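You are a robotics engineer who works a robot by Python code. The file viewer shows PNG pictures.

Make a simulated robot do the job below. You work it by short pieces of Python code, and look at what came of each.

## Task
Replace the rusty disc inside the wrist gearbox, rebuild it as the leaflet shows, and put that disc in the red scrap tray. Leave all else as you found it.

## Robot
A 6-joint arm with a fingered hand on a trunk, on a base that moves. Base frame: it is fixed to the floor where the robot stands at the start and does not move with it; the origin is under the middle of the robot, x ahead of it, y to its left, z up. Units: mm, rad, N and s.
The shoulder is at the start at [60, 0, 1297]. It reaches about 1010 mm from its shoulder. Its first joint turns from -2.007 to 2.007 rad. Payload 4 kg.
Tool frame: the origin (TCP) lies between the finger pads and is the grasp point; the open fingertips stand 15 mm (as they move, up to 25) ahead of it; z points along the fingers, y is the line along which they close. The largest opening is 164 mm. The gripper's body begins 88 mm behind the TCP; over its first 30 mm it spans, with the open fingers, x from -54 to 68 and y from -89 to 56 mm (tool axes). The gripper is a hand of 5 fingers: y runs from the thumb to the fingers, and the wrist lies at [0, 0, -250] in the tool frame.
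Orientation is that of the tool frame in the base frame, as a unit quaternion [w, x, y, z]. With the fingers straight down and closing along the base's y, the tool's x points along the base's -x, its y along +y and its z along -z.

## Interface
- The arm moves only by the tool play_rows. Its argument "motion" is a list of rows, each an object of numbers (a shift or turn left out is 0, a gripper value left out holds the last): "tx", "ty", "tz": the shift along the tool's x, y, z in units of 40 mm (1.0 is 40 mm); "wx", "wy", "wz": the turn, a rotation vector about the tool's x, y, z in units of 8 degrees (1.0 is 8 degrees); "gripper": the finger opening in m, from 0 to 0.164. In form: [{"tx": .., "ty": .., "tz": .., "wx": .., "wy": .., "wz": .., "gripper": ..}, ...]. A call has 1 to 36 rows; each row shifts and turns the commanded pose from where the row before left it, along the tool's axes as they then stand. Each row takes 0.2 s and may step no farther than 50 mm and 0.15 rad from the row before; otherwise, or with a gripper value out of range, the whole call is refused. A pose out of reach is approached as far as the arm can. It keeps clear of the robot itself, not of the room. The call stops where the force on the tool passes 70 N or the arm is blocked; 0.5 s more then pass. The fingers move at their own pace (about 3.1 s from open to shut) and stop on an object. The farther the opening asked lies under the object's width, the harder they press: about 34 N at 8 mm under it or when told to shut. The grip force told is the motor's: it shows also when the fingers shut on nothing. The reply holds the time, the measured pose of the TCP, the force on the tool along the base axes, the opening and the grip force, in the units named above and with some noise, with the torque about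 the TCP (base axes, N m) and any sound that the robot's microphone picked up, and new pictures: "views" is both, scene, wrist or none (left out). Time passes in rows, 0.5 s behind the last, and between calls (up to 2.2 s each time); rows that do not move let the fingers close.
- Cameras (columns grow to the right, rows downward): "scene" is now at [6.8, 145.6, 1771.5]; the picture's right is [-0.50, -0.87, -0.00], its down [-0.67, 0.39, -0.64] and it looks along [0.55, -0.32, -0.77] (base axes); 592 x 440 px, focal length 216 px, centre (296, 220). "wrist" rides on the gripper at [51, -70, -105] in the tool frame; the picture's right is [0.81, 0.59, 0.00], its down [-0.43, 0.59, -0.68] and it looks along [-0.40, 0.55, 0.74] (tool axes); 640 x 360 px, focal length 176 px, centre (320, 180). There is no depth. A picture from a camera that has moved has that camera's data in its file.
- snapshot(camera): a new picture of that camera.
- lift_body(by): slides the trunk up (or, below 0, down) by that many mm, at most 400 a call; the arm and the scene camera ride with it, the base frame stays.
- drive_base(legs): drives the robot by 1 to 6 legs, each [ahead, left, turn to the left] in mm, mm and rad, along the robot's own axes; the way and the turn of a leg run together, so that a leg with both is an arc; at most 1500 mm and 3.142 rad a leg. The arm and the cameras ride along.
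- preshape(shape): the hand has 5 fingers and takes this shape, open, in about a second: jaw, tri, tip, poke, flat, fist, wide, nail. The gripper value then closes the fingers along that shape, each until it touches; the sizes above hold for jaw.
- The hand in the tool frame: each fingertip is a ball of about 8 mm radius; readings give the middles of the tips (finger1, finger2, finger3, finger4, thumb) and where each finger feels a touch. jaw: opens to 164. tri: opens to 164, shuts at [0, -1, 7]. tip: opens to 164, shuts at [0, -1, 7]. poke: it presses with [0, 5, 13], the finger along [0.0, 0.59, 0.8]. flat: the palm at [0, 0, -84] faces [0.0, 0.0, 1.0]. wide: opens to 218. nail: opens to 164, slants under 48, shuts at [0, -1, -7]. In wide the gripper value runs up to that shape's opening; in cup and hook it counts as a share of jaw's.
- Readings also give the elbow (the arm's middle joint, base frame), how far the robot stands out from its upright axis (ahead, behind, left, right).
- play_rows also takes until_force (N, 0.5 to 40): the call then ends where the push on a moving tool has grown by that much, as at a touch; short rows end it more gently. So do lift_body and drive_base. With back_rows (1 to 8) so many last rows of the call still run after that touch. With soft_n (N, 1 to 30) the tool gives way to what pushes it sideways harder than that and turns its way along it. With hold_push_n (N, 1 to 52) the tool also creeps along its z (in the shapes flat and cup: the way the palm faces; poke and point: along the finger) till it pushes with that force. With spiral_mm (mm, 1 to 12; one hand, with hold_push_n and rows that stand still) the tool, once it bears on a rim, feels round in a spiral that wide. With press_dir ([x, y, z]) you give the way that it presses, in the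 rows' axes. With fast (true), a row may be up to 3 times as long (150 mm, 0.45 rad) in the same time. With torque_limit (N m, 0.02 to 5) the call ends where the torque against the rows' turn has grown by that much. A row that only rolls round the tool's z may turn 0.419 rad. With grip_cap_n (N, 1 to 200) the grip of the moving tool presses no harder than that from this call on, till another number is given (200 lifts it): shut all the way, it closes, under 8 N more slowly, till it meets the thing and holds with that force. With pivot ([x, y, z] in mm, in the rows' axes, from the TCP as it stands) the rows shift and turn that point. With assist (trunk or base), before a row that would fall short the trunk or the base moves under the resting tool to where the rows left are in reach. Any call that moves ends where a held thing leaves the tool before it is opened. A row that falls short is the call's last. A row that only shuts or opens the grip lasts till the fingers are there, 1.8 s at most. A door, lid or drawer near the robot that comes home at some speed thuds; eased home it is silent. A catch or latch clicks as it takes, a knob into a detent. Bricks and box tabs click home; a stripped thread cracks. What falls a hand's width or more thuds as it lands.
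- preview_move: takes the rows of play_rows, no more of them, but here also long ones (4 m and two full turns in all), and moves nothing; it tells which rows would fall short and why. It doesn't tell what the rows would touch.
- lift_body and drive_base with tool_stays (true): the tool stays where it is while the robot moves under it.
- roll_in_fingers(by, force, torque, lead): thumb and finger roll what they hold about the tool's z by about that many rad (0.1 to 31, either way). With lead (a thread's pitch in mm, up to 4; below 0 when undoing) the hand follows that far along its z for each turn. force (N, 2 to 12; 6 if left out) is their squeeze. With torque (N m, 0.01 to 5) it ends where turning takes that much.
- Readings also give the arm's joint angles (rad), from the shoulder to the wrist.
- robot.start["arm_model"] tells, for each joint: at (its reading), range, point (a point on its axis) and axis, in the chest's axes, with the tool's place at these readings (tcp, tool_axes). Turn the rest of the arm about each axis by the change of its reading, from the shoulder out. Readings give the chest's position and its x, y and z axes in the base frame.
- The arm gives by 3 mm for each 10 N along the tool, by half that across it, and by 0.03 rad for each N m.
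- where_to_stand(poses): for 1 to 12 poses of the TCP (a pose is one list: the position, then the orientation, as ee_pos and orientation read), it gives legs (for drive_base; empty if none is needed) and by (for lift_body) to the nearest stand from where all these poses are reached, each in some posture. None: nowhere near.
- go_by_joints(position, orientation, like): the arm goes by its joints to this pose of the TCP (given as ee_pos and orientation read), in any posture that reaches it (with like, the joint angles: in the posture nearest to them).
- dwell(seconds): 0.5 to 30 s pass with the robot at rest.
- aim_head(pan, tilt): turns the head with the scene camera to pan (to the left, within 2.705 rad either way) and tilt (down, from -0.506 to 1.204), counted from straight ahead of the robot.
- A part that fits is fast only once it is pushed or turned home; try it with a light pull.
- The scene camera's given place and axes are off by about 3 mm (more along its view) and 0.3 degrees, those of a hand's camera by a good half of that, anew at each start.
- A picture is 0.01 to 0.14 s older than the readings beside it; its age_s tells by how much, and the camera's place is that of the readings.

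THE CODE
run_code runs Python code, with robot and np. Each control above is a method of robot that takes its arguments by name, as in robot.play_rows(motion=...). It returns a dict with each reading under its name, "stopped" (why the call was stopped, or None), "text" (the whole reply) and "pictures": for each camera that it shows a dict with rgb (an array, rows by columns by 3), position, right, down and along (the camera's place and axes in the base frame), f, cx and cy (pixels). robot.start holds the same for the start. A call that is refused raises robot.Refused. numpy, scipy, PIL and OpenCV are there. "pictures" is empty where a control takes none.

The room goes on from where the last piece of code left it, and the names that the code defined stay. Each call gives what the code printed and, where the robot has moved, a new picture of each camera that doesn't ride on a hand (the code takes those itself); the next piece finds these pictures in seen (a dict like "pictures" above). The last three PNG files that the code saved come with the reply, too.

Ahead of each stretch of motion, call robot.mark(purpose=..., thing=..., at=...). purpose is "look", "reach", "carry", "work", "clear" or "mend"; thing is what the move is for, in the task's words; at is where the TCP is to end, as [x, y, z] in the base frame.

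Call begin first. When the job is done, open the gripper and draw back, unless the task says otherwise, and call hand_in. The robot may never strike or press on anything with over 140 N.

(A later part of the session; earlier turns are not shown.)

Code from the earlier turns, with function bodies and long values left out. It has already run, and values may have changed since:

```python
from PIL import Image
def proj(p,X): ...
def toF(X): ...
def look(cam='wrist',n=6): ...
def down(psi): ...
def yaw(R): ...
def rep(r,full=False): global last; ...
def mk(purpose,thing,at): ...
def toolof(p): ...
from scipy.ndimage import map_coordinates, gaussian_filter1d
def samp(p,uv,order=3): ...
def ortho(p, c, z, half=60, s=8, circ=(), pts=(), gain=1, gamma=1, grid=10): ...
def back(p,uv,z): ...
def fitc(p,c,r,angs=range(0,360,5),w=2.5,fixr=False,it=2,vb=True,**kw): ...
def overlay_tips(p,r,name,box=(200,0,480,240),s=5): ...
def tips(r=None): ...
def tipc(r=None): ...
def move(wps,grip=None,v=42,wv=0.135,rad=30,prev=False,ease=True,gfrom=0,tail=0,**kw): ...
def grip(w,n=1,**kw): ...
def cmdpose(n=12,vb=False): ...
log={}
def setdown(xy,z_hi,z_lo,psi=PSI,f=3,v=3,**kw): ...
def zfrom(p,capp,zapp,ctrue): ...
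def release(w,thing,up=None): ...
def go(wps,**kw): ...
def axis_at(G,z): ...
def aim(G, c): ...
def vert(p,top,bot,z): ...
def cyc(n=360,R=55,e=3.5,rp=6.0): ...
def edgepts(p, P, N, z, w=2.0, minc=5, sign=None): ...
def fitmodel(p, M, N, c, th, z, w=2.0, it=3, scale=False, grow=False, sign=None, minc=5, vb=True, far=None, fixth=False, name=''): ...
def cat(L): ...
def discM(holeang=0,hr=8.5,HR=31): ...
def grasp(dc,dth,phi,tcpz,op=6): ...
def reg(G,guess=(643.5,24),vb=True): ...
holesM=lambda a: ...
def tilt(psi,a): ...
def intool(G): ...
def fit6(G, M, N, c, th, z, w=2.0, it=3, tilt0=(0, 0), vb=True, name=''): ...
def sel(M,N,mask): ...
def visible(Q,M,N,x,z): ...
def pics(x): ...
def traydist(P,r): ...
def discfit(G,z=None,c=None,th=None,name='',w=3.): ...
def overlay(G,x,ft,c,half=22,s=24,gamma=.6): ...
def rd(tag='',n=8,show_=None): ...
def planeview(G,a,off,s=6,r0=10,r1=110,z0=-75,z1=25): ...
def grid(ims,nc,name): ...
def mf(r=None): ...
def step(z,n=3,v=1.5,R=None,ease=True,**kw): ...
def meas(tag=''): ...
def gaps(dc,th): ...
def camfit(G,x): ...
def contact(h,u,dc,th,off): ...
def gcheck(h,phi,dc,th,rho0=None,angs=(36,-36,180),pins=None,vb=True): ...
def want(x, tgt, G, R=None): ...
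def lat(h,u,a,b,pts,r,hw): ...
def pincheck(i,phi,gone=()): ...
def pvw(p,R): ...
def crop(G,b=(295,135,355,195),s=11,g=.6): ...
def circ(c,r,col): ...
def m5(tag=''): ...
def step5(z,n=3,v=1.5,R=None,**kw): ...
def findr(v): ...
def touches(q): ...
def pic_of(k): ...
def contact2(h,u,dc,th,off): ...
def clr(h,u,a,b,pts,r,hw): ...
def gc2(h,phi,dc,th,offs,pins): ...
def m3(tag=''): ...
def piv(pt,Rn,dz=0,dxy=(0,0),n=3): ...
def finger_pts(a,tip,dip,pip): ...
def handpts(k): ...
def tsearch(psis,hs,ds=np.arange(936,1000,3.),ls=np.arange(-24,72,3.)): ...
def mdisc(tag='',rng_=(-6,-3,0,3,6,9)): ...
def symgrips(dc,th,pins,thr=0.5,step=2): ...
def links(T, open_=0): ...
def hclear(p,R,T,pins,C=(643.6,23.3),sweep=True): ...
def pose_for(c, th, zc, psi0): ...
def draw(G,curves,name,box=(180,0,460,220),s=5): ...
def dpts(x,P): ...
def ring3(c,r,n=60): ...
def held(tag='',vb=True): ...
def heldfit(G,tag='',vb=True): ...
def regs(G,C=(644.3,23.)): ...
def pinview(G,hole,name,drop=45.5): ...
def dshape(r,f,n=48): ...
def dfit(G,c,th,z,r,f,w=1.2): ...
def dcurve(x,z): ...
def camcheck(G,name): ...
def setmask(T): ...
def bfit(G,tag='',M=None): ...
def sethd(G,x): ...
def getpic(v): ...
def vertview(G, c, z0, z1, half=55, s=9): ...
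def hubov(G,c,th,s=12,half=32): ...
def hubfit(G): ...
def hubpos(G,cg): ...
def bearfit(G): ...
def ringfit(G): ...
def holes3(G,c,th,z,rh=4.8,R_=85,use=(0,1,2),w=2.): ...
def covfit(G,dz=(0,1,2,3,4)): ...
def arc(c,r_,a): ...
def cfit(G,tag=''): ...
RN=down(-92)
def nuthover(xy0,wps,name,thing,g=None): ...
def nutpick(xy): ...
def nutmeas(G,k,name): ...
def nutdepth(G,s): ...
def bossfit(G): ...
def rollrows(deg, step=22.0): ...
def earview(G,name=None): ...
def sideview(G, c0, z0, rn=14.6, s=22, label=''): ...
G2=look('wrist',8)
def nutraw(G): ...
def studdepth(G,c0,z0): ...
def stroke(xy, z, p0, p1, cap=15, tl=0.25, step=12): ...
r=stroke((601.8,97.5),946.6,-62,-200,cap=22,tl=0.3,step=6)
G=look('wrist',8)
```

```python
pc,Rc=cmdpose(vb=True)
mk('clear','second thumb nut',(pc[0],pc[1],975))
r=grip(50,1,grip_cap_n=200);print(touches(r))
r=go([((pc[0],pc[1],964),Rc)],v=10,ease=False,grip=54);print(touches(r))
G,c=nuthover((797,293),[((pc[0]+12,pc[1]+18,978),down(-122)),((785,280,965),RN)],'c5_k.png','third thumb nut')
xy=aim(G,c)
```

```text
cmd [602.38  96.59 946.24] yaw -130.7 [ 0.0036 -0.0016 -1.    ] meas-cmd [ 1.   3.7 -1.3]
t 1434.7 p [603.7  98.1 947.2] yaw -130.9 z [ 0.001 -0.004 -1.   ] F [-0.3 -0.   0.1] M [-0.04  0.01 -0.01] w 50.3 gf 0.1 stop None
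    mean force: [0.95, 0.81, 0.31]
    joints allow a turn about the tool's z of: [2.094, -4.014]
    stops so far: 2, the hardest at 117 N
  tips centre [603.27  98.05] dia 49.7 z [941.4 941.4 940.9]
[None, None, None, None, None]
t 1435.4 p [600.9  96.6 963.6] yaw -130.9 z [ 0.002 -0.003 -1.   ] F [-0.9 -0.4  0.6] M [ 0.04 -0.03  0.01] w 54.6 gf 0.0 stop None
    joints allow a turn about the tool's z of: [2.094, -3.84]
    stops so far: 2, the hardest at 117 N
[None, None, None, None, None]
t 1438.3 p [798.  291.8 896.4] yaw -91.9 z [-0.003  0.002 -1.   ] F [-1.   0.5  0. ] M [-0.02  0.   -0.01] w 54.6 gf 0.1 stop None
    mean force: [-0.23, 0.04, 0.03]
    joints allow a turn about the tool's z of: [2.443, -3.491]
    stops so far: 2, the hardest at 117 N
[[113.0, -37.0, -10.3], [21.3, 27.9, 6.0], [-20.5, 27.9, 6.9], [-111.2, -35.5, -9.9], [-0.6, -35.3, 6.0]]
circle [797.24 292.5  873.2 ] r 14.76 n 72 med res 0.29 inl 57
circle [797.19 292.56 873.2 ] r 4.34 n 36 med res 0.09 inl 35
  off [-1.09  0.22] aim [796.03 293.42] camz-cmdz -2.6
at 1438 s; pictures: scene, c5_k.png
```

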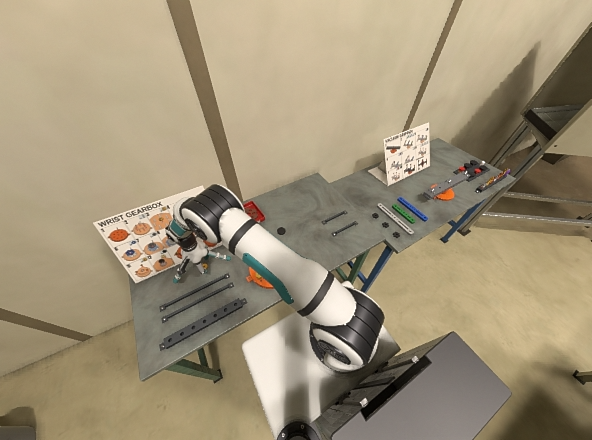

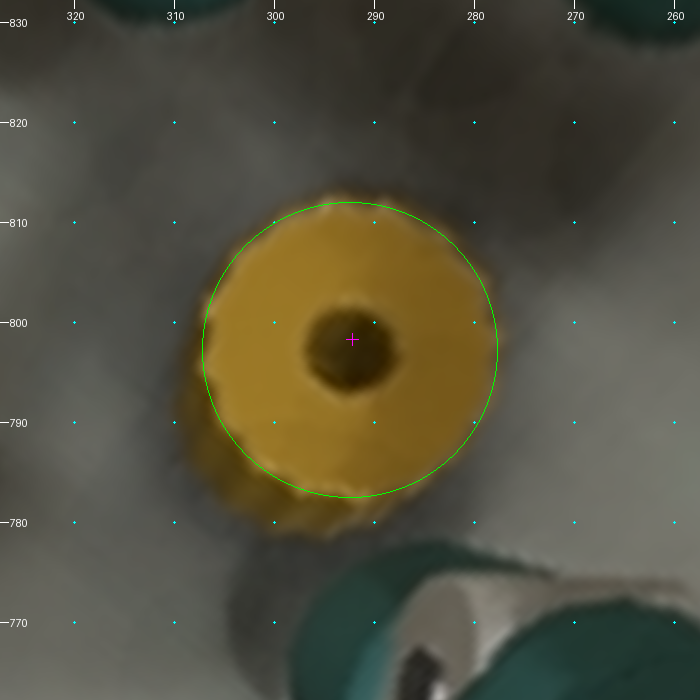

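```python
ok=nutpick(xy);print(ok)
if ok:
    XR=(602.8,-50.0);RR=down(52)
    mk('carry','third thumb nut',(*XR,953))
    r=move([((790,286,945),RN),((735,205,985),down(-85)),((612,-38,982),down(46)),((*XR,968),RR)],v=30,wv=.14,rad=25,tail=2)
    G=look('wrist',10);log['nutR_over']=G
    p,R=toolof(G);print(p,G['position']);cmdpose(vb=True)
    c,rr,_=fitc(G,(p[0],p[1],p[2]+0.3),14.7,w=2.5)
    cb,rb_,_=fitc(G,(644.3,23.5,930),26.1,w=2.0)
    a=ortho(G,(603,-52),930,half=25,s=14,gamma=0.7,pts=[p[:2]],grid=5,circ=[(cb[0]-42.63,cb[1]-73.54,5.1),(cb[0]-42.63,cb[1]-73.54,15)])
    b=ortho(G,(644.5,23.5),930,half=35,s=10,gamma=0.8,grid=5,circ=[(*cb[:2],rb_)])
    W=Image.new('RGB',(1400,700));W.paste(a,(0,0));W.paste(b,(700,0));W.save('c5_l.png')
    Image.fromarray(G['rgb']).resize((1280,720),Image.BICUBIC).save('c5_m.png')
```

```text
t 1439.4 p [796.8 293.4 880. ] yaw -91.9 z [-0.003  0.002 -1.   ] F [-0.6 -0.2  0.3] M [-0.01 -0.   -0.01] w 47.4 gf 0.1 stop None
    joints allow a turn about the tool's z of: [2.443, -3.491]
    stops so far: 2, the hardest at 117 N
t 1440.7 p [796.5 294.5 874.8] yaw -91.9 z [-0.003  0.002 -1.   ] F [ 0.2 -0.7  1.3] M [ 0.   -0.01  0.01] w 47.8 gf 0.1 stop stopped in row 4: the force on the tool changed by as much as was asked; the commanded pose now lies on the row's line, as far along as the tool got
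    touch: [-, -, [-18.2, 23.5, 16.2], -, [-1.3, -33.6, 15.9]]
    joints allow a turn about the tool's z of: [2.443, -3.491]
    stops so far: 2, the hardest at 117 N
    stopped in row 4: the force on the tool changed by as much as was asked; the commanded pose now lies on the row's line, as far along as the tool got
[None, None, [-18.2, 23.5, 16.2], None, [-1.3, -33.6, 15.9]]
t 1441.9 p [797.  293.6 874.8] yaw -91.9 z [-0.003  0.002 -1.   ] F [ 0.2 -0.3  0.3] M [-0.01 -0.01 -0.04] w 28.2 gf 10.1 stop None
    mean force: [0.04, 0.24, 1.25]
    touch: [-, [8.8, 13.6, 6.2], [-9.2, 12.4, 5.0], -, [-1.6, -13.8, 5.5]]
    joints allow a turn about the tool's z of: [2.443, -3.491]
    stops so far: 2, the hardest at 117 N
  tips centre [797.61 293.07] dia 23.7 z [868.5 869.5 868.6]
[[105.1, -34.0, -3.8], [11.4, 16.5, 6.3], [-11.5, 17.2, 5.2], [-104.0, -34.1, -4.0], [0.2, -19.2, 6.3]] [None, [8.8, 13.6, 6.2], [-9.2, 12.4, 5.0], None, [-1.6, -13.8, 5.5]]
t 1443.0 p [796.2 293.5 886.9] yaw -91.9 z [-0.003  0.002 -1.   ] F [ 0.3 -0.1 -0.9] M [-0.02 -0.01 -0.03] w 27.9 gf 9.8 stop None
    touch: [-, [8.7, 11.9, 6.8], [-9.5, 12.0, 6.0], -, [-1.1, -13.9, 6.2]]
    joints allow a turn about the tool's z of: [2.443, -3.491]
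    stops so far: 2, the hardest at 117 N
[None, [8.7, 11.9, 6.8], [-9.5, 12.0, 6.0], None, [-1.1, -13.9, 6.2]]
True
t 1448.6 p [601.2 -51.2 968. ] yaw 52.0 z [-0.002 -0.004 -1.   ] F [-0.4  0.  -0.5] M [ 0.04  0.01 -0.03] w 28.1 gf 10.3 stop None
    mean force: [-0.03, -0.45, -0.71]
    touch: [-, [9.0, 12.1, 5.9], [-9.0, 12.2, 6.3], -, [-2.1, -14.3, 5.6]]
    joints allow a turn about the tool's z of: [5.585, -0.349]
    stops so far: 2, the hardest at 117 N
[600.31089175 -51.87812491 966.41798509] [ 624.83721647 -134.66218072 1072.9       ]
  cmd [601.77 -50.19 967.59] yaw 51.9 [ 0.0021 -0.     -1.    ] meas-cmd [-0.6 -1.   0.4]
circle [600.18 -51.27 966.72] r 14.88 n 72 med res 0.27 inl 54
circle [644.08  24.6  930.  ] r 24.98 n 42 med res 0.32 inl 28
at 1449 s; pictures: scene, c5_l.png, c5_m.png
```

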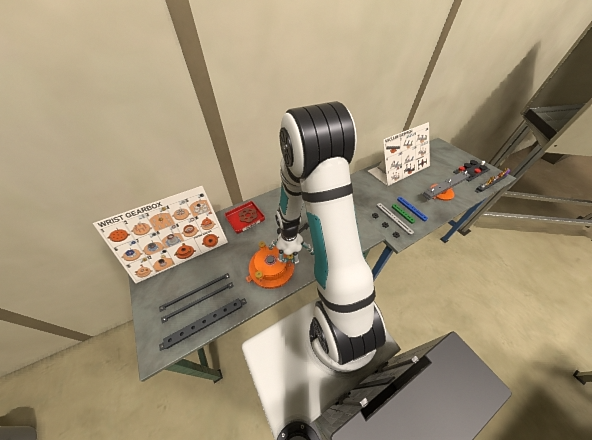

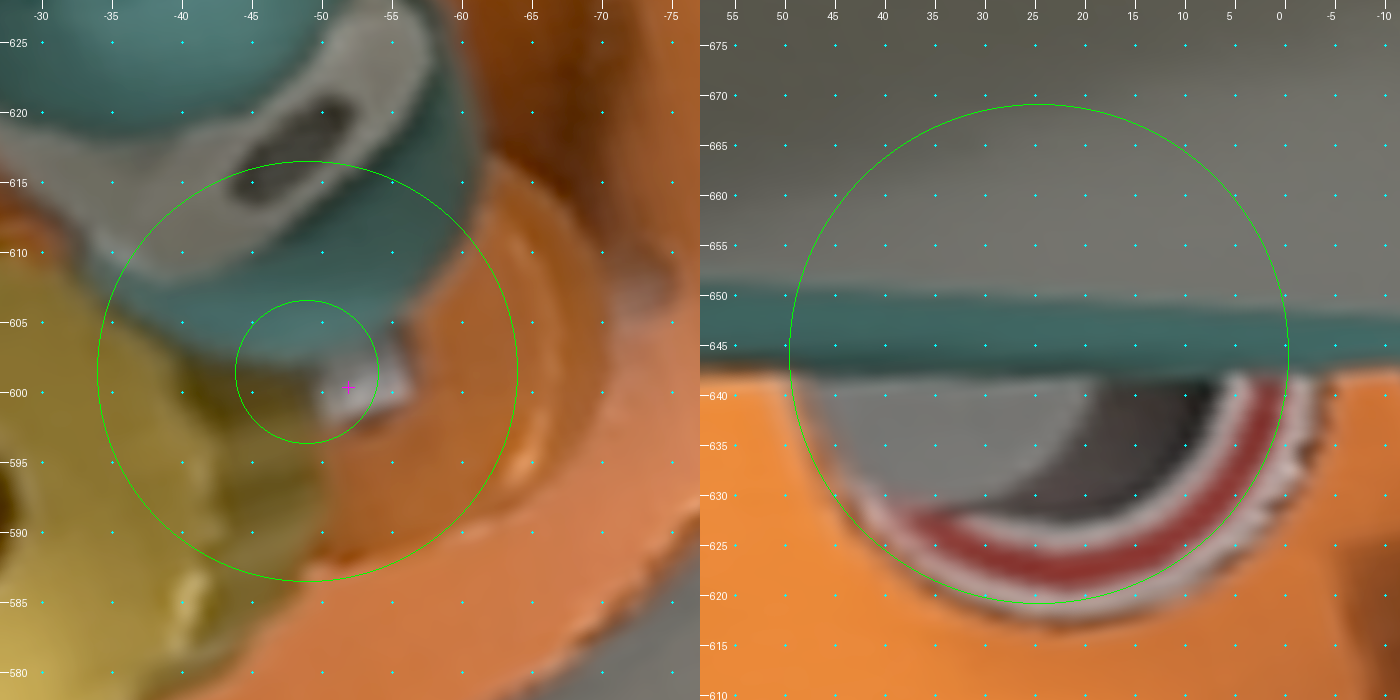

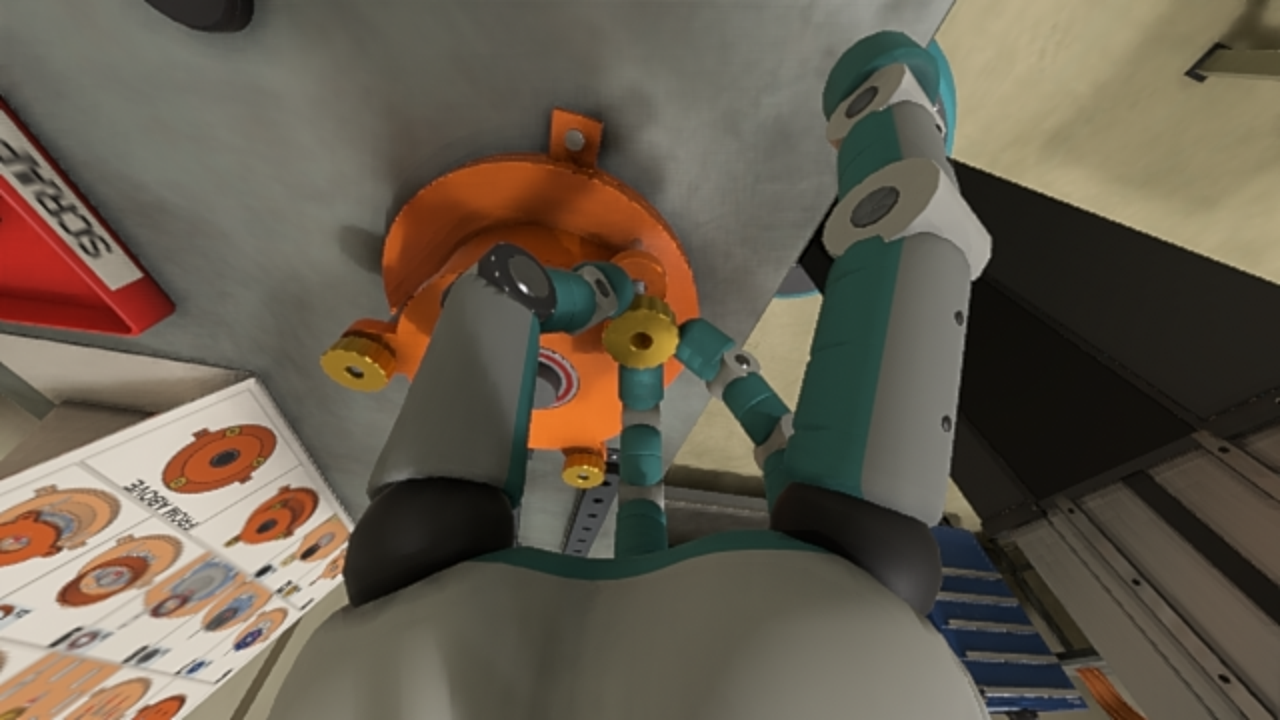

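```python
xy=(602.5,-49.8)
r=move([((*xy,961),RR)],v=4,ease=False)
r=move([((*xy,952),RR)],v=2,ease=False,until_force=2.5);print(touches(r), r['fingertips'])
G=look('wrist',10);p,R=toolof(G);print(p);cmdpose(vb=True)
c=studdepth(G,p[:2],p[2]+0.3)
a=ortho(G,p[:2],p[2]+0.3,half=25,s=14,gamma=0.6,grid=5,pts=[p[:2]])
W=Image.new('RGB',(1400,700));W.paste(a,(0,0));W.paste(nutraw(G),(700,0));W.save('c5_n.png')
```

```text
t 1449.5 p [603.1 -50.6 960.3] yaw 52.0 z [-0.002 -0.004 -1.   ] F [ 0.1 -0.4 -1.6] M [0.03 0.04 0.01] w 27.8 gf 10.1 stop None
    touch: [-, [8.1, 12.4, 7.1], [-8.8, 12.2, 6.3], -, [-0.9, -14.9, 6.2]]
    joints allow a turn about the tool's z of: [5.585, -0.349]
    stops so far: 2, the hardest at 117 N
t 1450.8 p [602.8 -50.3 952.5] yaw 52.0 z [-0.002 -0.004 -1.   ] F [-0.1 -0.1  0.3] M [-0.03 -0.03  0.01] w 27.5 gf 9.7 stop None
    touch: [-, [8.2, 12.1, 6.3], [-8.4, 11.8, 6.2], -, [-0.5, -13.5, 6.1]]
    joints allow a turn about the tool's z of: [5.585, -0.349]
    stops so far: 2, the hardest at 117 N
[None, [8.2, 12.1, 6.3], [-8.4, 11.8, 6.2], None, [-0.5, -13.5, 6.1]] [[88.5, -28.8, 4.8], [11.4, 16.5, 6.3], [-12.5, 16.5, 6.1], [-89.2, -29.2, 4.4], [0.2, -19.2, 6.3]]
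[601.29050458 -51.09095168 951.89338088]
  cmd [602.89 -49.75 951.86] yaw 51.9 [ 1.e-04 -6.e-04 -1.e+00] meas-cmd [-0.1 -0.6  0.6]
nut [601.19 -50.29 952.19] r 14.63 stud tip depth 1.33 (contrast 0.1)
at 1451 s; pictures: scene, c5_n.png
```

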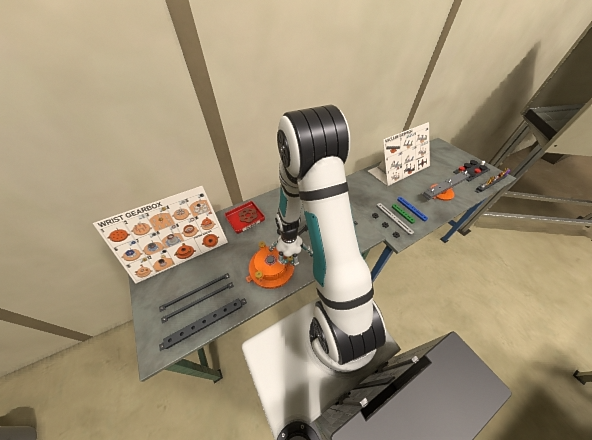

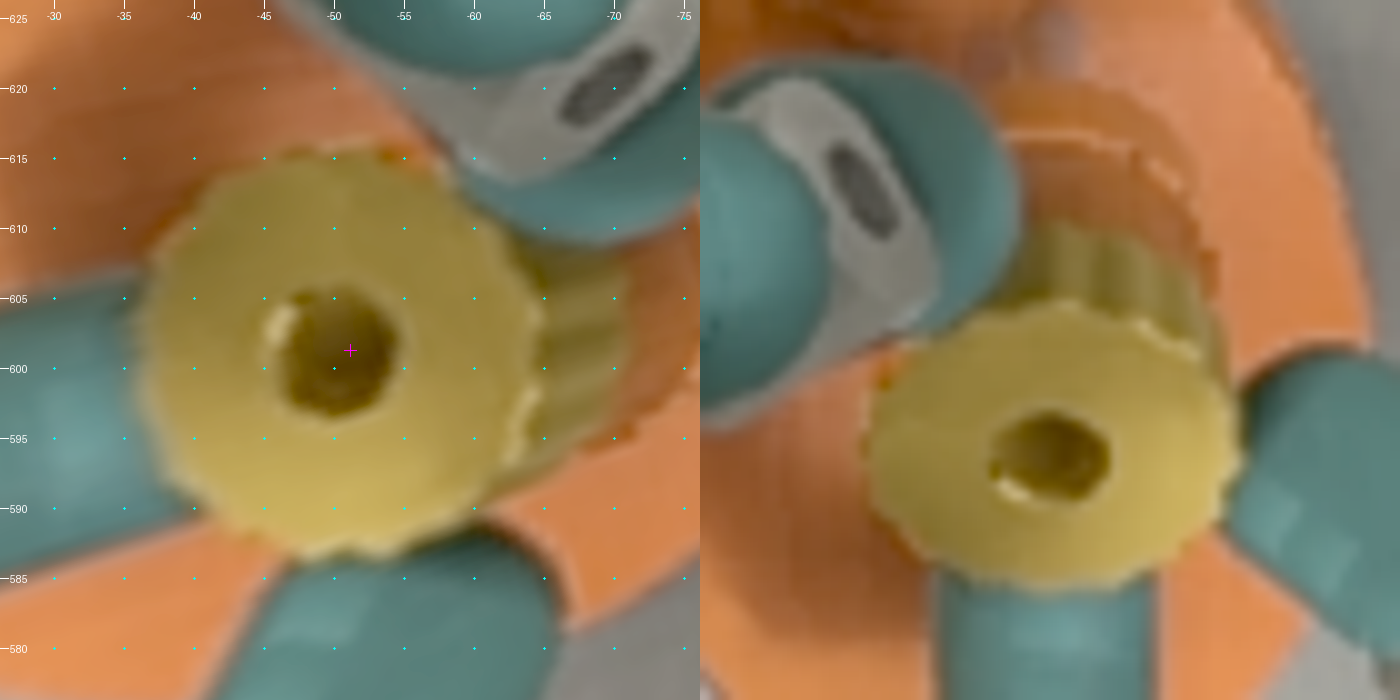

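```python
r=move([((602.7,-49.8,948.5),RR)],v=1.2,ease=False,until_force=2.0);print(touches(r), r['fingertips'])
pc,Rc=cmdpose(vb=True)
mk('work','third thumb nut',(602.7,-49.8,946.5))
if r['stopped']:
    r=rep(robot.play_rows(motion=rollrows(-168,12),torque_limit=0.25));print(r['fingertips'])
G=look('wrist',10);p,R=toolof(G);print(p)
c=studdepth(G,p[:2],p[2]+0.3)
nutraw(G).save('c5_o.png')
```

```text
t 1451.8 p [603.5 -51.7 950.6] yaw 52.0 z [-0.002 -0.004 -1.   ] F [ 0.4 -0.8 -1.1] M [0.03 0.01 0.  ] w 27.0 gf 10.3 stop stopped in row 2: the force on the tool changed by as much as was asked; the commanded pose now lies on the row's line, as far along as the tool got
    touch: [-, [7.3, 12.0, 6.1], [-8.8, 11.1, 5.4], -, [-1.1, -14.3, 6.5]]
    joints allow a turn about the tool's z of: [5.585, -0.349]
    stops so far: 2, the hardest at 117 N
    stopped in row 2: the force on the tool changed by as much as was asked; the commanded pose now lies on the row's line, as far along as the tool got
[None, [7.3, 12.0, 6.1], [-8.8, 11.1, 5.4], None, [-1.1, -14.3, 6.5]] [[88.5, -28.8, 4.8], [11.6, 15.2, 6.1], [-12.5, 16.5, 6.1], [-89.2, -29.2, 4.4], [-0.2, -20.1, 5.2]]
  cmd [602.72 -49.69 950.83] yaw 51.9 [ 0.0014 -0.0013 -1.    ] meas-cmd [ 0.8 -2.  -0.2]
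t 1455.0 p [603.3 -50.3 949.8] yaw -115.9 z [-0.003 -0.006 -1.   ] F [ 2.3  0.6 -4. ] M [-0.02  0.    0.01] w 27.0 gf 9.9 stop None
    touch: [-, [10.2, 11.0, 6.3], [-9.1, 11.5, 5.7], -, [-0.1, -13.9, 6.8]]
    joints allow a turn about the tool's z of: [2.618, -3.316]
    stops so far: 2, the hardest at 117 N
[[88.5, -28.8, 4.8], [11.8, 16.6, 6.3], [-11.6, 17.6, 5.8], [-89.2, -29.2, 4.4], [-0.2, -20.1, 5.2]]
[603.18508888 -51.55863336 949.86498392]
nut [603.71 -51.13 950.16] r 14.46 stud tip depth -0.12 (contrast 0.1)
at 1455 s; pictures: scene, c5_o.png
```

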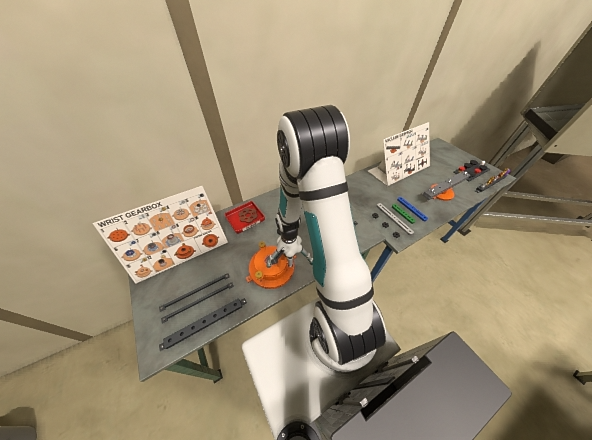

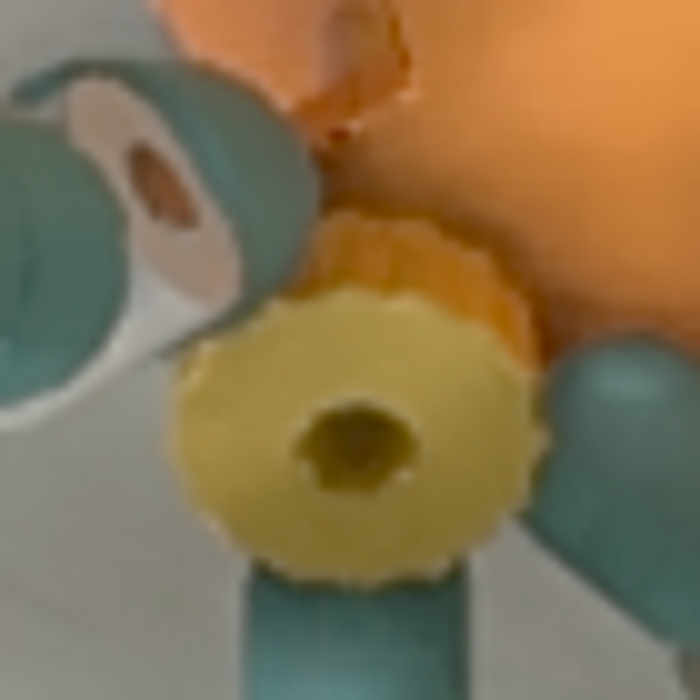

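```python
XR=(602.9,-49.8)
for i,z in enumerate((950.3,949.5,948.7,947.9,947.2)):
    r=stroke(XR,z,56,-116,step=15)
    G=look('wrist',4);c=studdepth(G,(603,-51),z-1)
    if r['stopped'] or toF(r['moment'])[2]>0.08: break
nutraw(G).save('c5_p.png')
```

```text
t 1463.1 p [603.2 -50.7 950.3] yaw -115.8 z [-0.    -0.003 -1.   ] F [ 1.9  2.1 -0.3] M [ 0.02 -0.02  0.05] w 24.5 gf 15.5 stop None
    touch: [-, [8.1, 11.4, 7.0], [-8.9, 12.3, 5.9], -, [-0.2, -13.9, 6.0]]
    joints allow a turn about the tool's z of: [2.618, -3.316]
    stops so far: 2, the hardest at 117 N
nut [602.77 -51.52 949.3 ] r 14.41 stud tip depth 5.68 (contrast 0.8)
t 1470.5 p [603.8 -49.7 948.5] yaw -116.0 z [-0.003 -0.003 -1.   ] F [ 1.   4.  -0.1] M [0.03 0.   0.04] w 25.5 gf 14.9 stop None
    touch: [-, [7.5, 12.8, 6.0], [-7.3, 12.3, 6.8], -, [-0.9, -13.3, 6.3]]
    joints allow a turn about the tool's z of: [2.618, -3.316]
    stops so far: 2, the hardest at 117 N
nut [602.18 -52.32 948.5 ] r 14.59 stud tip depth 5.32 (contrast 1.9)
t 1478.5 p [603.5 -50.3 948.7] yaw -116.3 z [-0.    -0.003 -1.   ] F [ 2.2  2.  -0.7] M [ 0.04 -0.01  0.03] w 24.6 gf 14.5 stop None
    touch: [-, [10.0, 11.2, 6.2], [-7.2, 11.5, 5.8], -, [-0.1, -14.1, 5.7]]
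    joints allow a turn about the tool's z of: [2.618, -3.316]
    stops so far: 2, the hardest at 117 N
nut [602.61 -51.02 947.7 ] r 14.48 stud tip depth 4.84 (contrast 1.6)
t 1485.8 p [602.8 -49.8 946.4] yaw -116.2 z [-0.    -0.003 -1.   ] F [ 1.2 -0.7  0.6] M [-0.02  0.01  0.03] w 25.4 gf 10.5 stop None
    touch: [-, [8.0, 11.3, 6.1], [-9.3, 11.5, 6.4], -, [-0.1, -14.6, 5.0]]
    joints allow a turn about the tool's z of: [2.618, -3.316]
    stops so far: 2, the hardest at 117 N
nut [602.96 -51.72 946.9 ] r 14.75 stud tip depth 4.10 (contrast 2.1)
t 1492.8 p [602.9 -49.5 946. ] yaw -116.2 z [-0.001 -0.001 -1.   ] F [ 0.   2.4 -0.4] M [ 0.02 -0.05  0.  ] w 27.8 gf 14.9 stop None
    touch: [-, [8.3, 12.1, 5.9], [-8.1, 12.1, 6.3], -, [0.3, -15.1, 6.1]]
    joints allow a turn about the tool's z of: [2.618, -3.316]
    stops so far: 2, the hardest at 117 N
nut [604.53 -52.24 946.2 ] r 14.65 stud tip depth 4.12 (contrast 2.9)
at 1493 s; pictures: scene, c5_p.png
```

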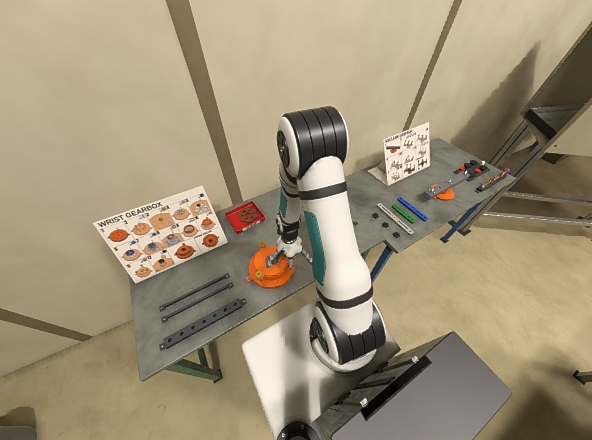

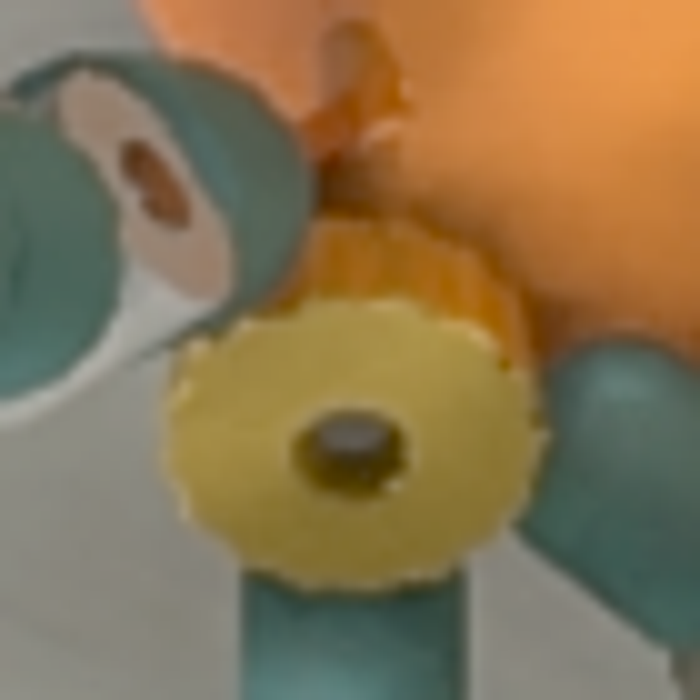

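```python
XR=(603.0,-49.6)
for i,z in enumerate((947.0,946.8,946.8,946.8)):
    r=stroke(XR,z,56,-116,cap=15 if i<2 else 22,tl=0.3,step=15 if i<2 else 8)
    G=look('wrist',4);c=studdepth(G,(603,-51),945)
    if r['stopped'] or toF(r['moment'])[2]>0.08: break
if not r['stopped'] and toF(r['moment'])[2]>0.08:
    r=stroke(XR,946.8,56,-82,cap=22,tl=0.3,step=6)
    G=look('wrist',6);c=studdepth(G,(603,-51),944.3)
nutraw(G).save('c5_q.png')
ortho(G,(645,20),930,half=105,s=5,gamma=0.8,grid=10,circ=[(644.5,23.5,26),(602,97,15),(729.4,24,15),(644.5,23.5,71.8)]).save('c5_r.png')
```

```text
t 1499.9 p [603.5 -50.  946.5] yaw -116.3 z [-0.001 -0.001 -1.   ] F [ 1.5 -2.1 -0.2] M [-0.05 -0.03  0.03] w 27.6 gf 15.0 stop None
    touch: [-, [9.3, 11.8, 5.8], [-8.7, 12.7, 6.2], -, [-0.3, -14.0, 5.3]]
    joints allow a turn about the tool's z of: [2.618, -3.316]
    stops so far: 2, the hardest at 117 N
nut [604.65 -52.7  945.  ] r 14.83 stud tip depth 3.27 (contrast 2.4)
t 1507.1 p [602.8 -51.5 945.9] yaw -116.2 z [-0.001  0.001 -1.   ] F [ 2.7  2.2 -0.2] M [0.02 0.01 0.02] w 21.9 gf 14.6 stop None
    touch: [-, [9.0, 10.9, 4.9], [-9.2, 12.0, 5.9], -, [-0.4, -13.9, 5.3]]
    joints allow a turn about the tool's z of: [2.618, -3.316]
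    stops so far: 2, the hardest at 117 N
nut [603.67 -51.91 945.  ] r 14.52 stud tip depth 2.55 (contrast 2.8)
t 1516.3 p [603.2 -49.2 945.3] yaw -115.9 z [-0.002 -0.004 -1.   ] F [ 2.3  1.1 -0.2] M [-0.01 -0.03  0.14] w 23.3 gf 21.9 stop None
    touch: [-, [9.2, 10.5, 5.0], [-6.1, 14.0, 6.0], -, [0.7, -13.9, 5.2]]
    joints allow a turn about the tool's z of: [2.618, -3.316]
    stops so far: 2, the hardest at 117 N
nut [602.3  -51.14 945.  ] r 14.13 stud tip depth 2.29 (contrast 3.2)
t 1524.0 p [602.8 -49.5 946.7] yaw 6.4 z [-0.008 -0.002 -1.   ] F [ 0.9 -0.4  0.3] M [ 0.03 -0.02  0.3 ] w 27.6 gf 21.7 stop stopped in row 11: the torque grew by the amount asked; the commanded pose is now the measured one
    touch: [-, [4.7, 11.3, 4.8], [-9.5, 12.1, 5.8], -, [0.3, -14.6, 5.0]]
    joints allow a turn about the tool's z of: [4.887, -1.222]
    stops so far: 2, the hardest at 117 N
    stopped in row 11: the torque grew by the amount asked; the commanded pose is now the measured one
nut [603.06 -49.89 944.3 ] r 14.76 stud tip depth 2.11 (contrast 3.7)
at 1524 s; pictures: scene, c5_q.png, c5_r.png
```

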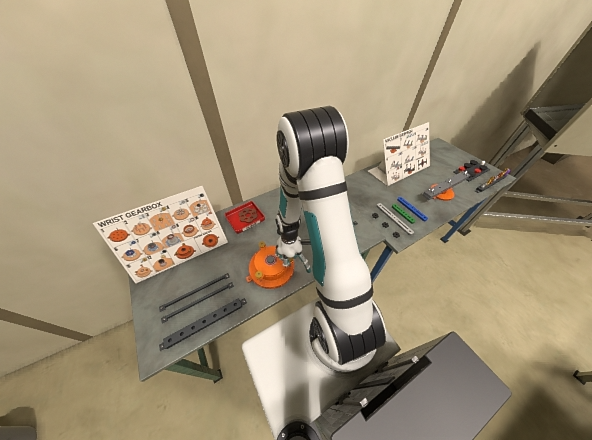

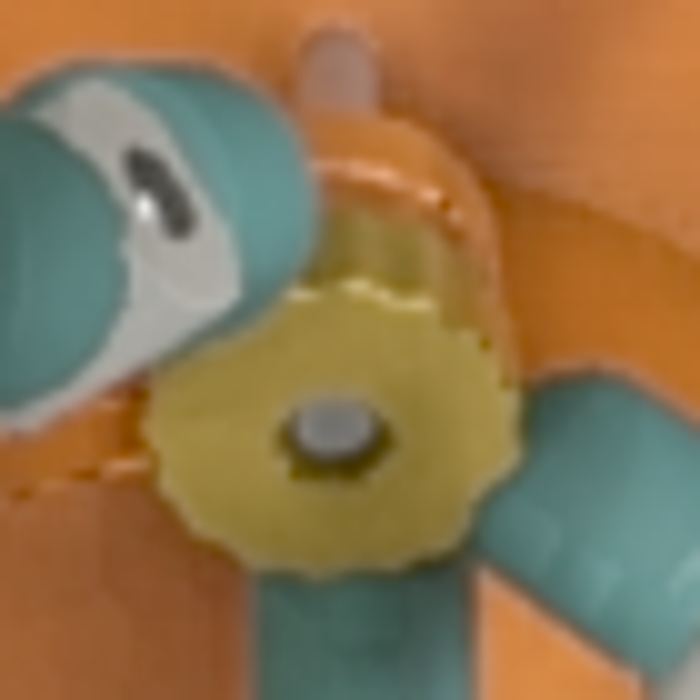

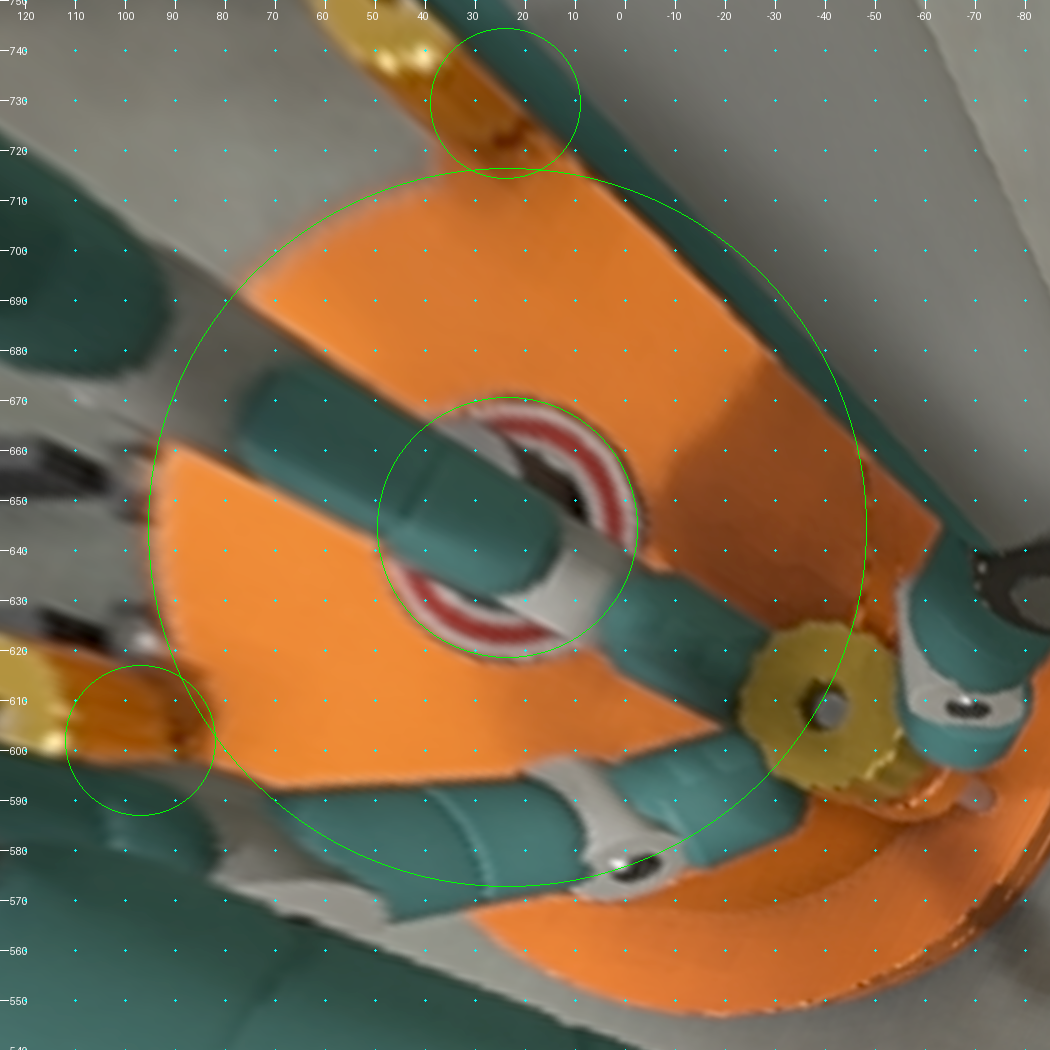

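```python
pc,Rc=cmdpose(vb=True)
mk('clear','third thumb nut',(pc[0],pc[1],970))
r=grip(46,1,grip_cap_n=200);print(touches(r))
XB=(730.1,24.6)
mk('reach','first thumb nut',(*XB,946.8))
r=go([((pc[0],pc[1],958),Rc),((pc[0]+8,pc[1]+5,974),down(0)),((XB[0]-7,XB[1]-4,974),down(-30)),((*XB,961),down(-34))],v=24,wv=.145,rad=10,tail=2)
G=look('wrist',8);p,R=toolof(G);print(p)
c=studdepth(G,(729.5,24.3),944.3);xy=aim(G,c)
ortho(G,(700,24),930,half=70,s=6,gamma=0.8,grid=10,pts=[p[:2]],circ=[(644.5,23.5,26),(644.5,23.5,71.8)]).save('c5_s.png')
```

```text
cmd [601.48 -49.35 946.85] yaw 5.9 [-4.e-03 -1.e-04 -1.e+00] meas-cmd [ 1.3 -0.2 -0.1]
t 1525.7 p [602.4 -49.6 946.8] yaw 6.0 z [-0.008  0.    -1.   ] F [-0.7  0.4  0.3] M [0.01 0.01 0.01] w 44.9 gf 0.0 stop None
    mean force: [0.42, -0.18, 0.11]
    joints allow a turn about the tool's z of: [4.887, -1.222]
    stops so far: 2, the hardest at 117 N
  tips centre [601.91 -49.32] dia 45.3 z [940.9 940.3 940.2]
[None, None, None, None, None]
t 1528.3 p [730.3  24.2 961.4] yaw -34.1 z [ 0.     0.004 -1.   ] F [ 0.3  0.6 -0.4] M [-0.03  0.01 -0.02] w 44.9 gf 0.0 stop None
    mean force: [0.08, 0.29, -0.7]
    joints allow a turn about the tool's z of: [3.84, -1.92]
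    stops so far: 2, the hardest at 117 N
[730.15152434  23.99750637 960.61612267]
nut [729.32  25.   944.3 ] r 14.64 stud tip depth 1.56 (contrast 3.9)
  off [-0.83  1.  ] aim [729.38  25.54] camz-cmdz -0.4
at 1528 s; pictures: scene, c5_s.png
```

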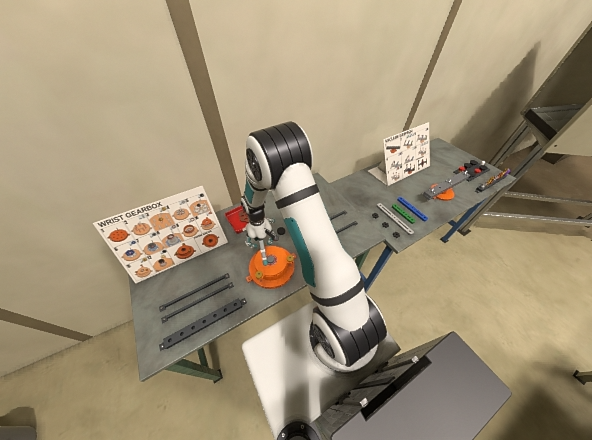

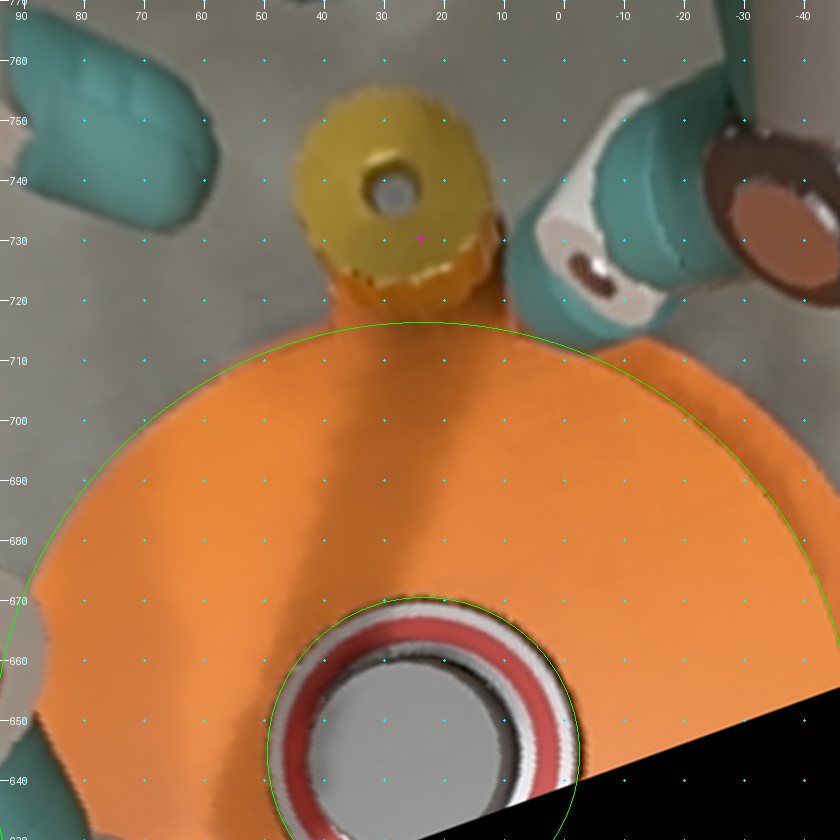

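```python
XB=(729.6,25.2)
r=move([((*XB,946.8),down(-34))],v=8,ease=False,grip=41);print(touches(r))
mk('work','first thumb nut',(*XB,946.8))
r=rep(robot.play_rows(motion=[{'gripper':0.018},{'tx':0}]+rollrows(-110,6),torque_limit=0.3,grip_cap_n=22));print(r['fingertips'])
G=look('wrist',8);c=studdepth(G,(729.4,24.3),944.3)
ortho(G,(660,24),930,half=100,s=5,gamma=0.8,grid=10,circ=[(644.5,23.5,26),(644.5,23.5,71.8)]).save('c5_t.png')
```

```text
t 1529.2 p [728.8  26.2 947.5] yaw -34.1 z [ 0.     0.004 -1.   ] F [ 0.1 -0.9  0.1] M [-0.01 -0.02 -0.01] w 39.4 gf 0.1 stop None
    joints allow a turn about the tool's z of: [3.84, -1.92]
    stops so far: 2, the hardest at 117 N
[None, None, None, None, None]
t 1534.6 p [728.5  24.  947.4] yaw -115.5 z [ 0.  0. -1.] F [-3.1 -0.8  0.1] M [-0.06  0.03  0.25] w 24.8 gf 22.3 stop stopped in row 17: the torque grew by the amount asked; the commanded pose is now the measured one
    touch: [-, [9.6, 10.9, 5.5], [-9.1, 11.0, 6.3], -, [0.4, -14.1, 5.8]]
    joints allow a turn about the tool's z of: [2.443, -3.491]
    stops so far: 2, the hardest at 117 N
    stopped in row 17: the torque grew by the amount asked; the commanded pose is now the measured one
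[[96.7, -31.7, 1.3], [14.6, 15.3, 5.9], [-11.8, 15.6, 6.5], [-88.3, -29.6, 4.9], [-0.4, -18.8, 5.6]]
nut [729.56  24.5  944.3 ] r 14.64 stud tip depth 1.73 (contrast 3.7)
at 1535 s; pictures: scene, c5_t.png
```

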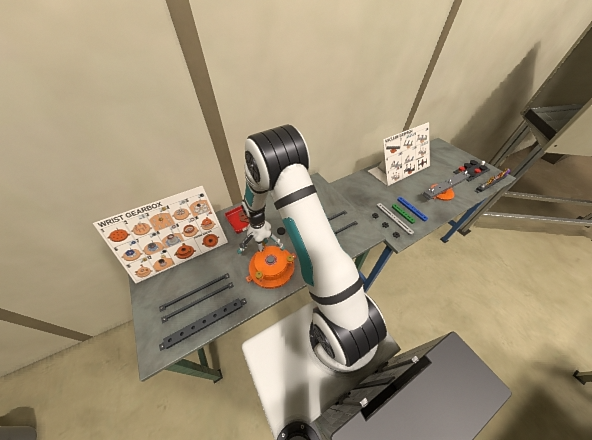

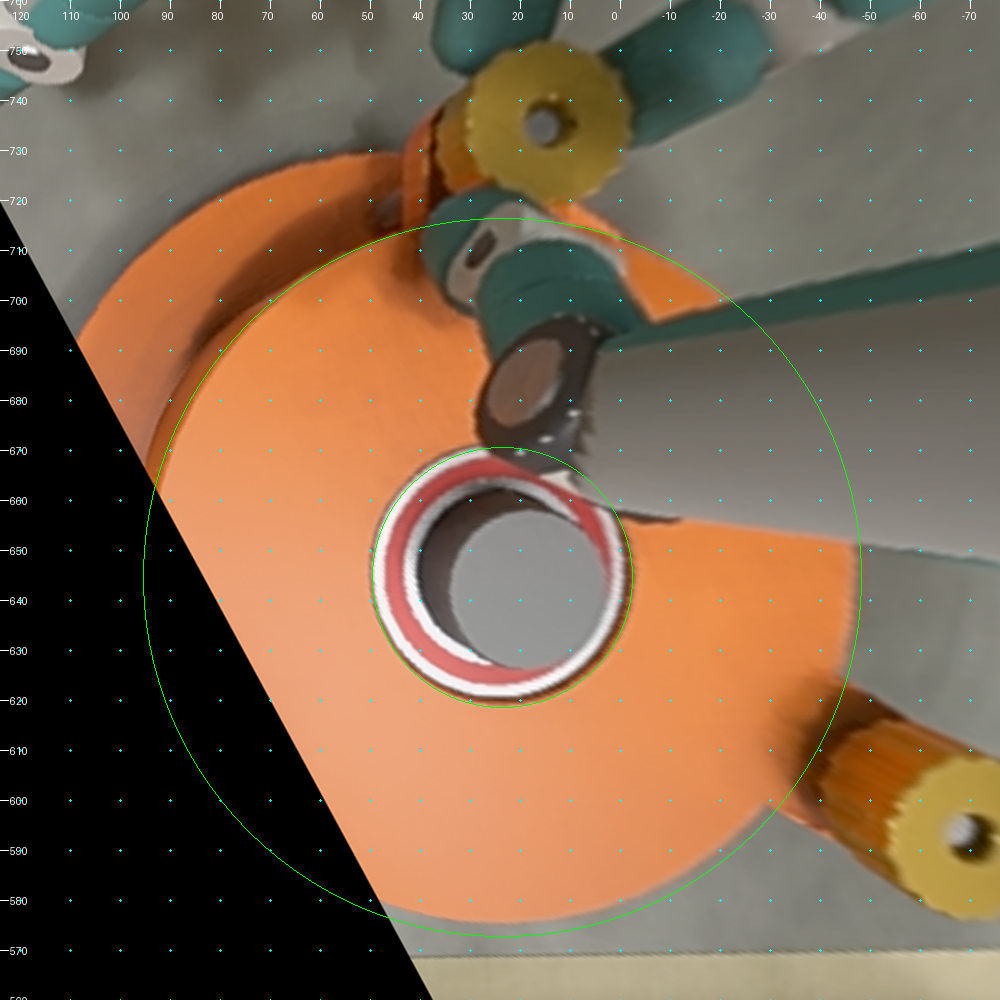

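```python
print(log['cap_set'][0][0],log['cap_set'][1][0] if len(log['cap_set'])>1 else '')
pc,Rc=cmdpose(vb=True)
mk('clear','first thumb nut',(pc[0],pc[1],965))
r=grip(48,1,grip_cap_n=200);print(touches(r))
XC=(805,-108)
mk('reach','black cap',(*XC,875))
r=go([((pc[0],pc[1],958),Rc),((pc[0]+8,pc[1]-12,974),down(-110)),((XC[0]-3,XC[1]+5,962),RN),((*XC,930),RN),((*XC,898),RN)],v=28,wv=.145,rad=12,tail=2,grip=60)
G=look('wrist',10);p,R=toolof(G);print(p,r['fingertips'])
c,rr,_=fitc(G,(*XC,873),20,w=4)
xy=aim(G,c);log['cap_hover2']=G
ortho(G,c[:2],873,half=40,s=10,gamma=0.6,pts=[p[:2]],circ=[(c[0],c[1],rr)]).save('c5_u.png')
Image.fromarray(G['rgb']).resize((1280,720),Image.BICUBIC).save('c5_v.png')
```

```text
[ 804.3319094  -107.91306466  874.7       ] [ 803.06829854 -104.95119788  874.70447021]
  cmd [728.95  24.82 946.5 ] yaw -115.6 [ 0.0012 -0.004  -1.    ] meas-cmd [-0.4 -0.8  0.9]
t 1536.3 p [730.   24.3 947.1] yaw -115.9 z [ 0.001 -0.001 -1.   ] F [-0.1  0.7 -0.1] M [-0.01  0.04  0.  ] w 48.4 gf 0.0 stop None
    mean force: [-1.06, -0.04, -0.18]
    joints allow a turn about the tool's z of: [2.443, -3.491]
    stops so far: 2, the hardest at 117 N
  tips centre [729.75  24.05] dia 48.3 z [941.7 939.9 940.3]
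[None, None, None, None, None]
t 1539.1 p [ 805.3 -108.1  898.2] yaw -92.0 z [ 0.002 -0.001 -1.   ] F [-0.7  0.2  0. ] M [0.02 0.01 0.02] w 59.8 gf 0.0 stop None
    mean force: [0.12, -0.18, -0.44]
    joints allow a turn about the tool's z of: [3.142, -2.793]
    stops so far: 2, the hardest at 117 N
[ 803.6338126  -110.05407329  897.33005766] [[112.6, -36.2, -9.7], [22.4, 31.0, 6.0], [-22.0, 31.3, 7.0], [-112.7, -37.2, -11.1], [-0.4, -38.5, 6.8]]
circle [ 804.38 -107.58  873.  ] r 20.37 n 72 med res 0.19 inl 57
  off [0.75 2.47] aim [ 806.05 -105.34] camz-cmdz -0.7
at 1539 s; pictures: scene, c5_u.png, c5_v.png
```

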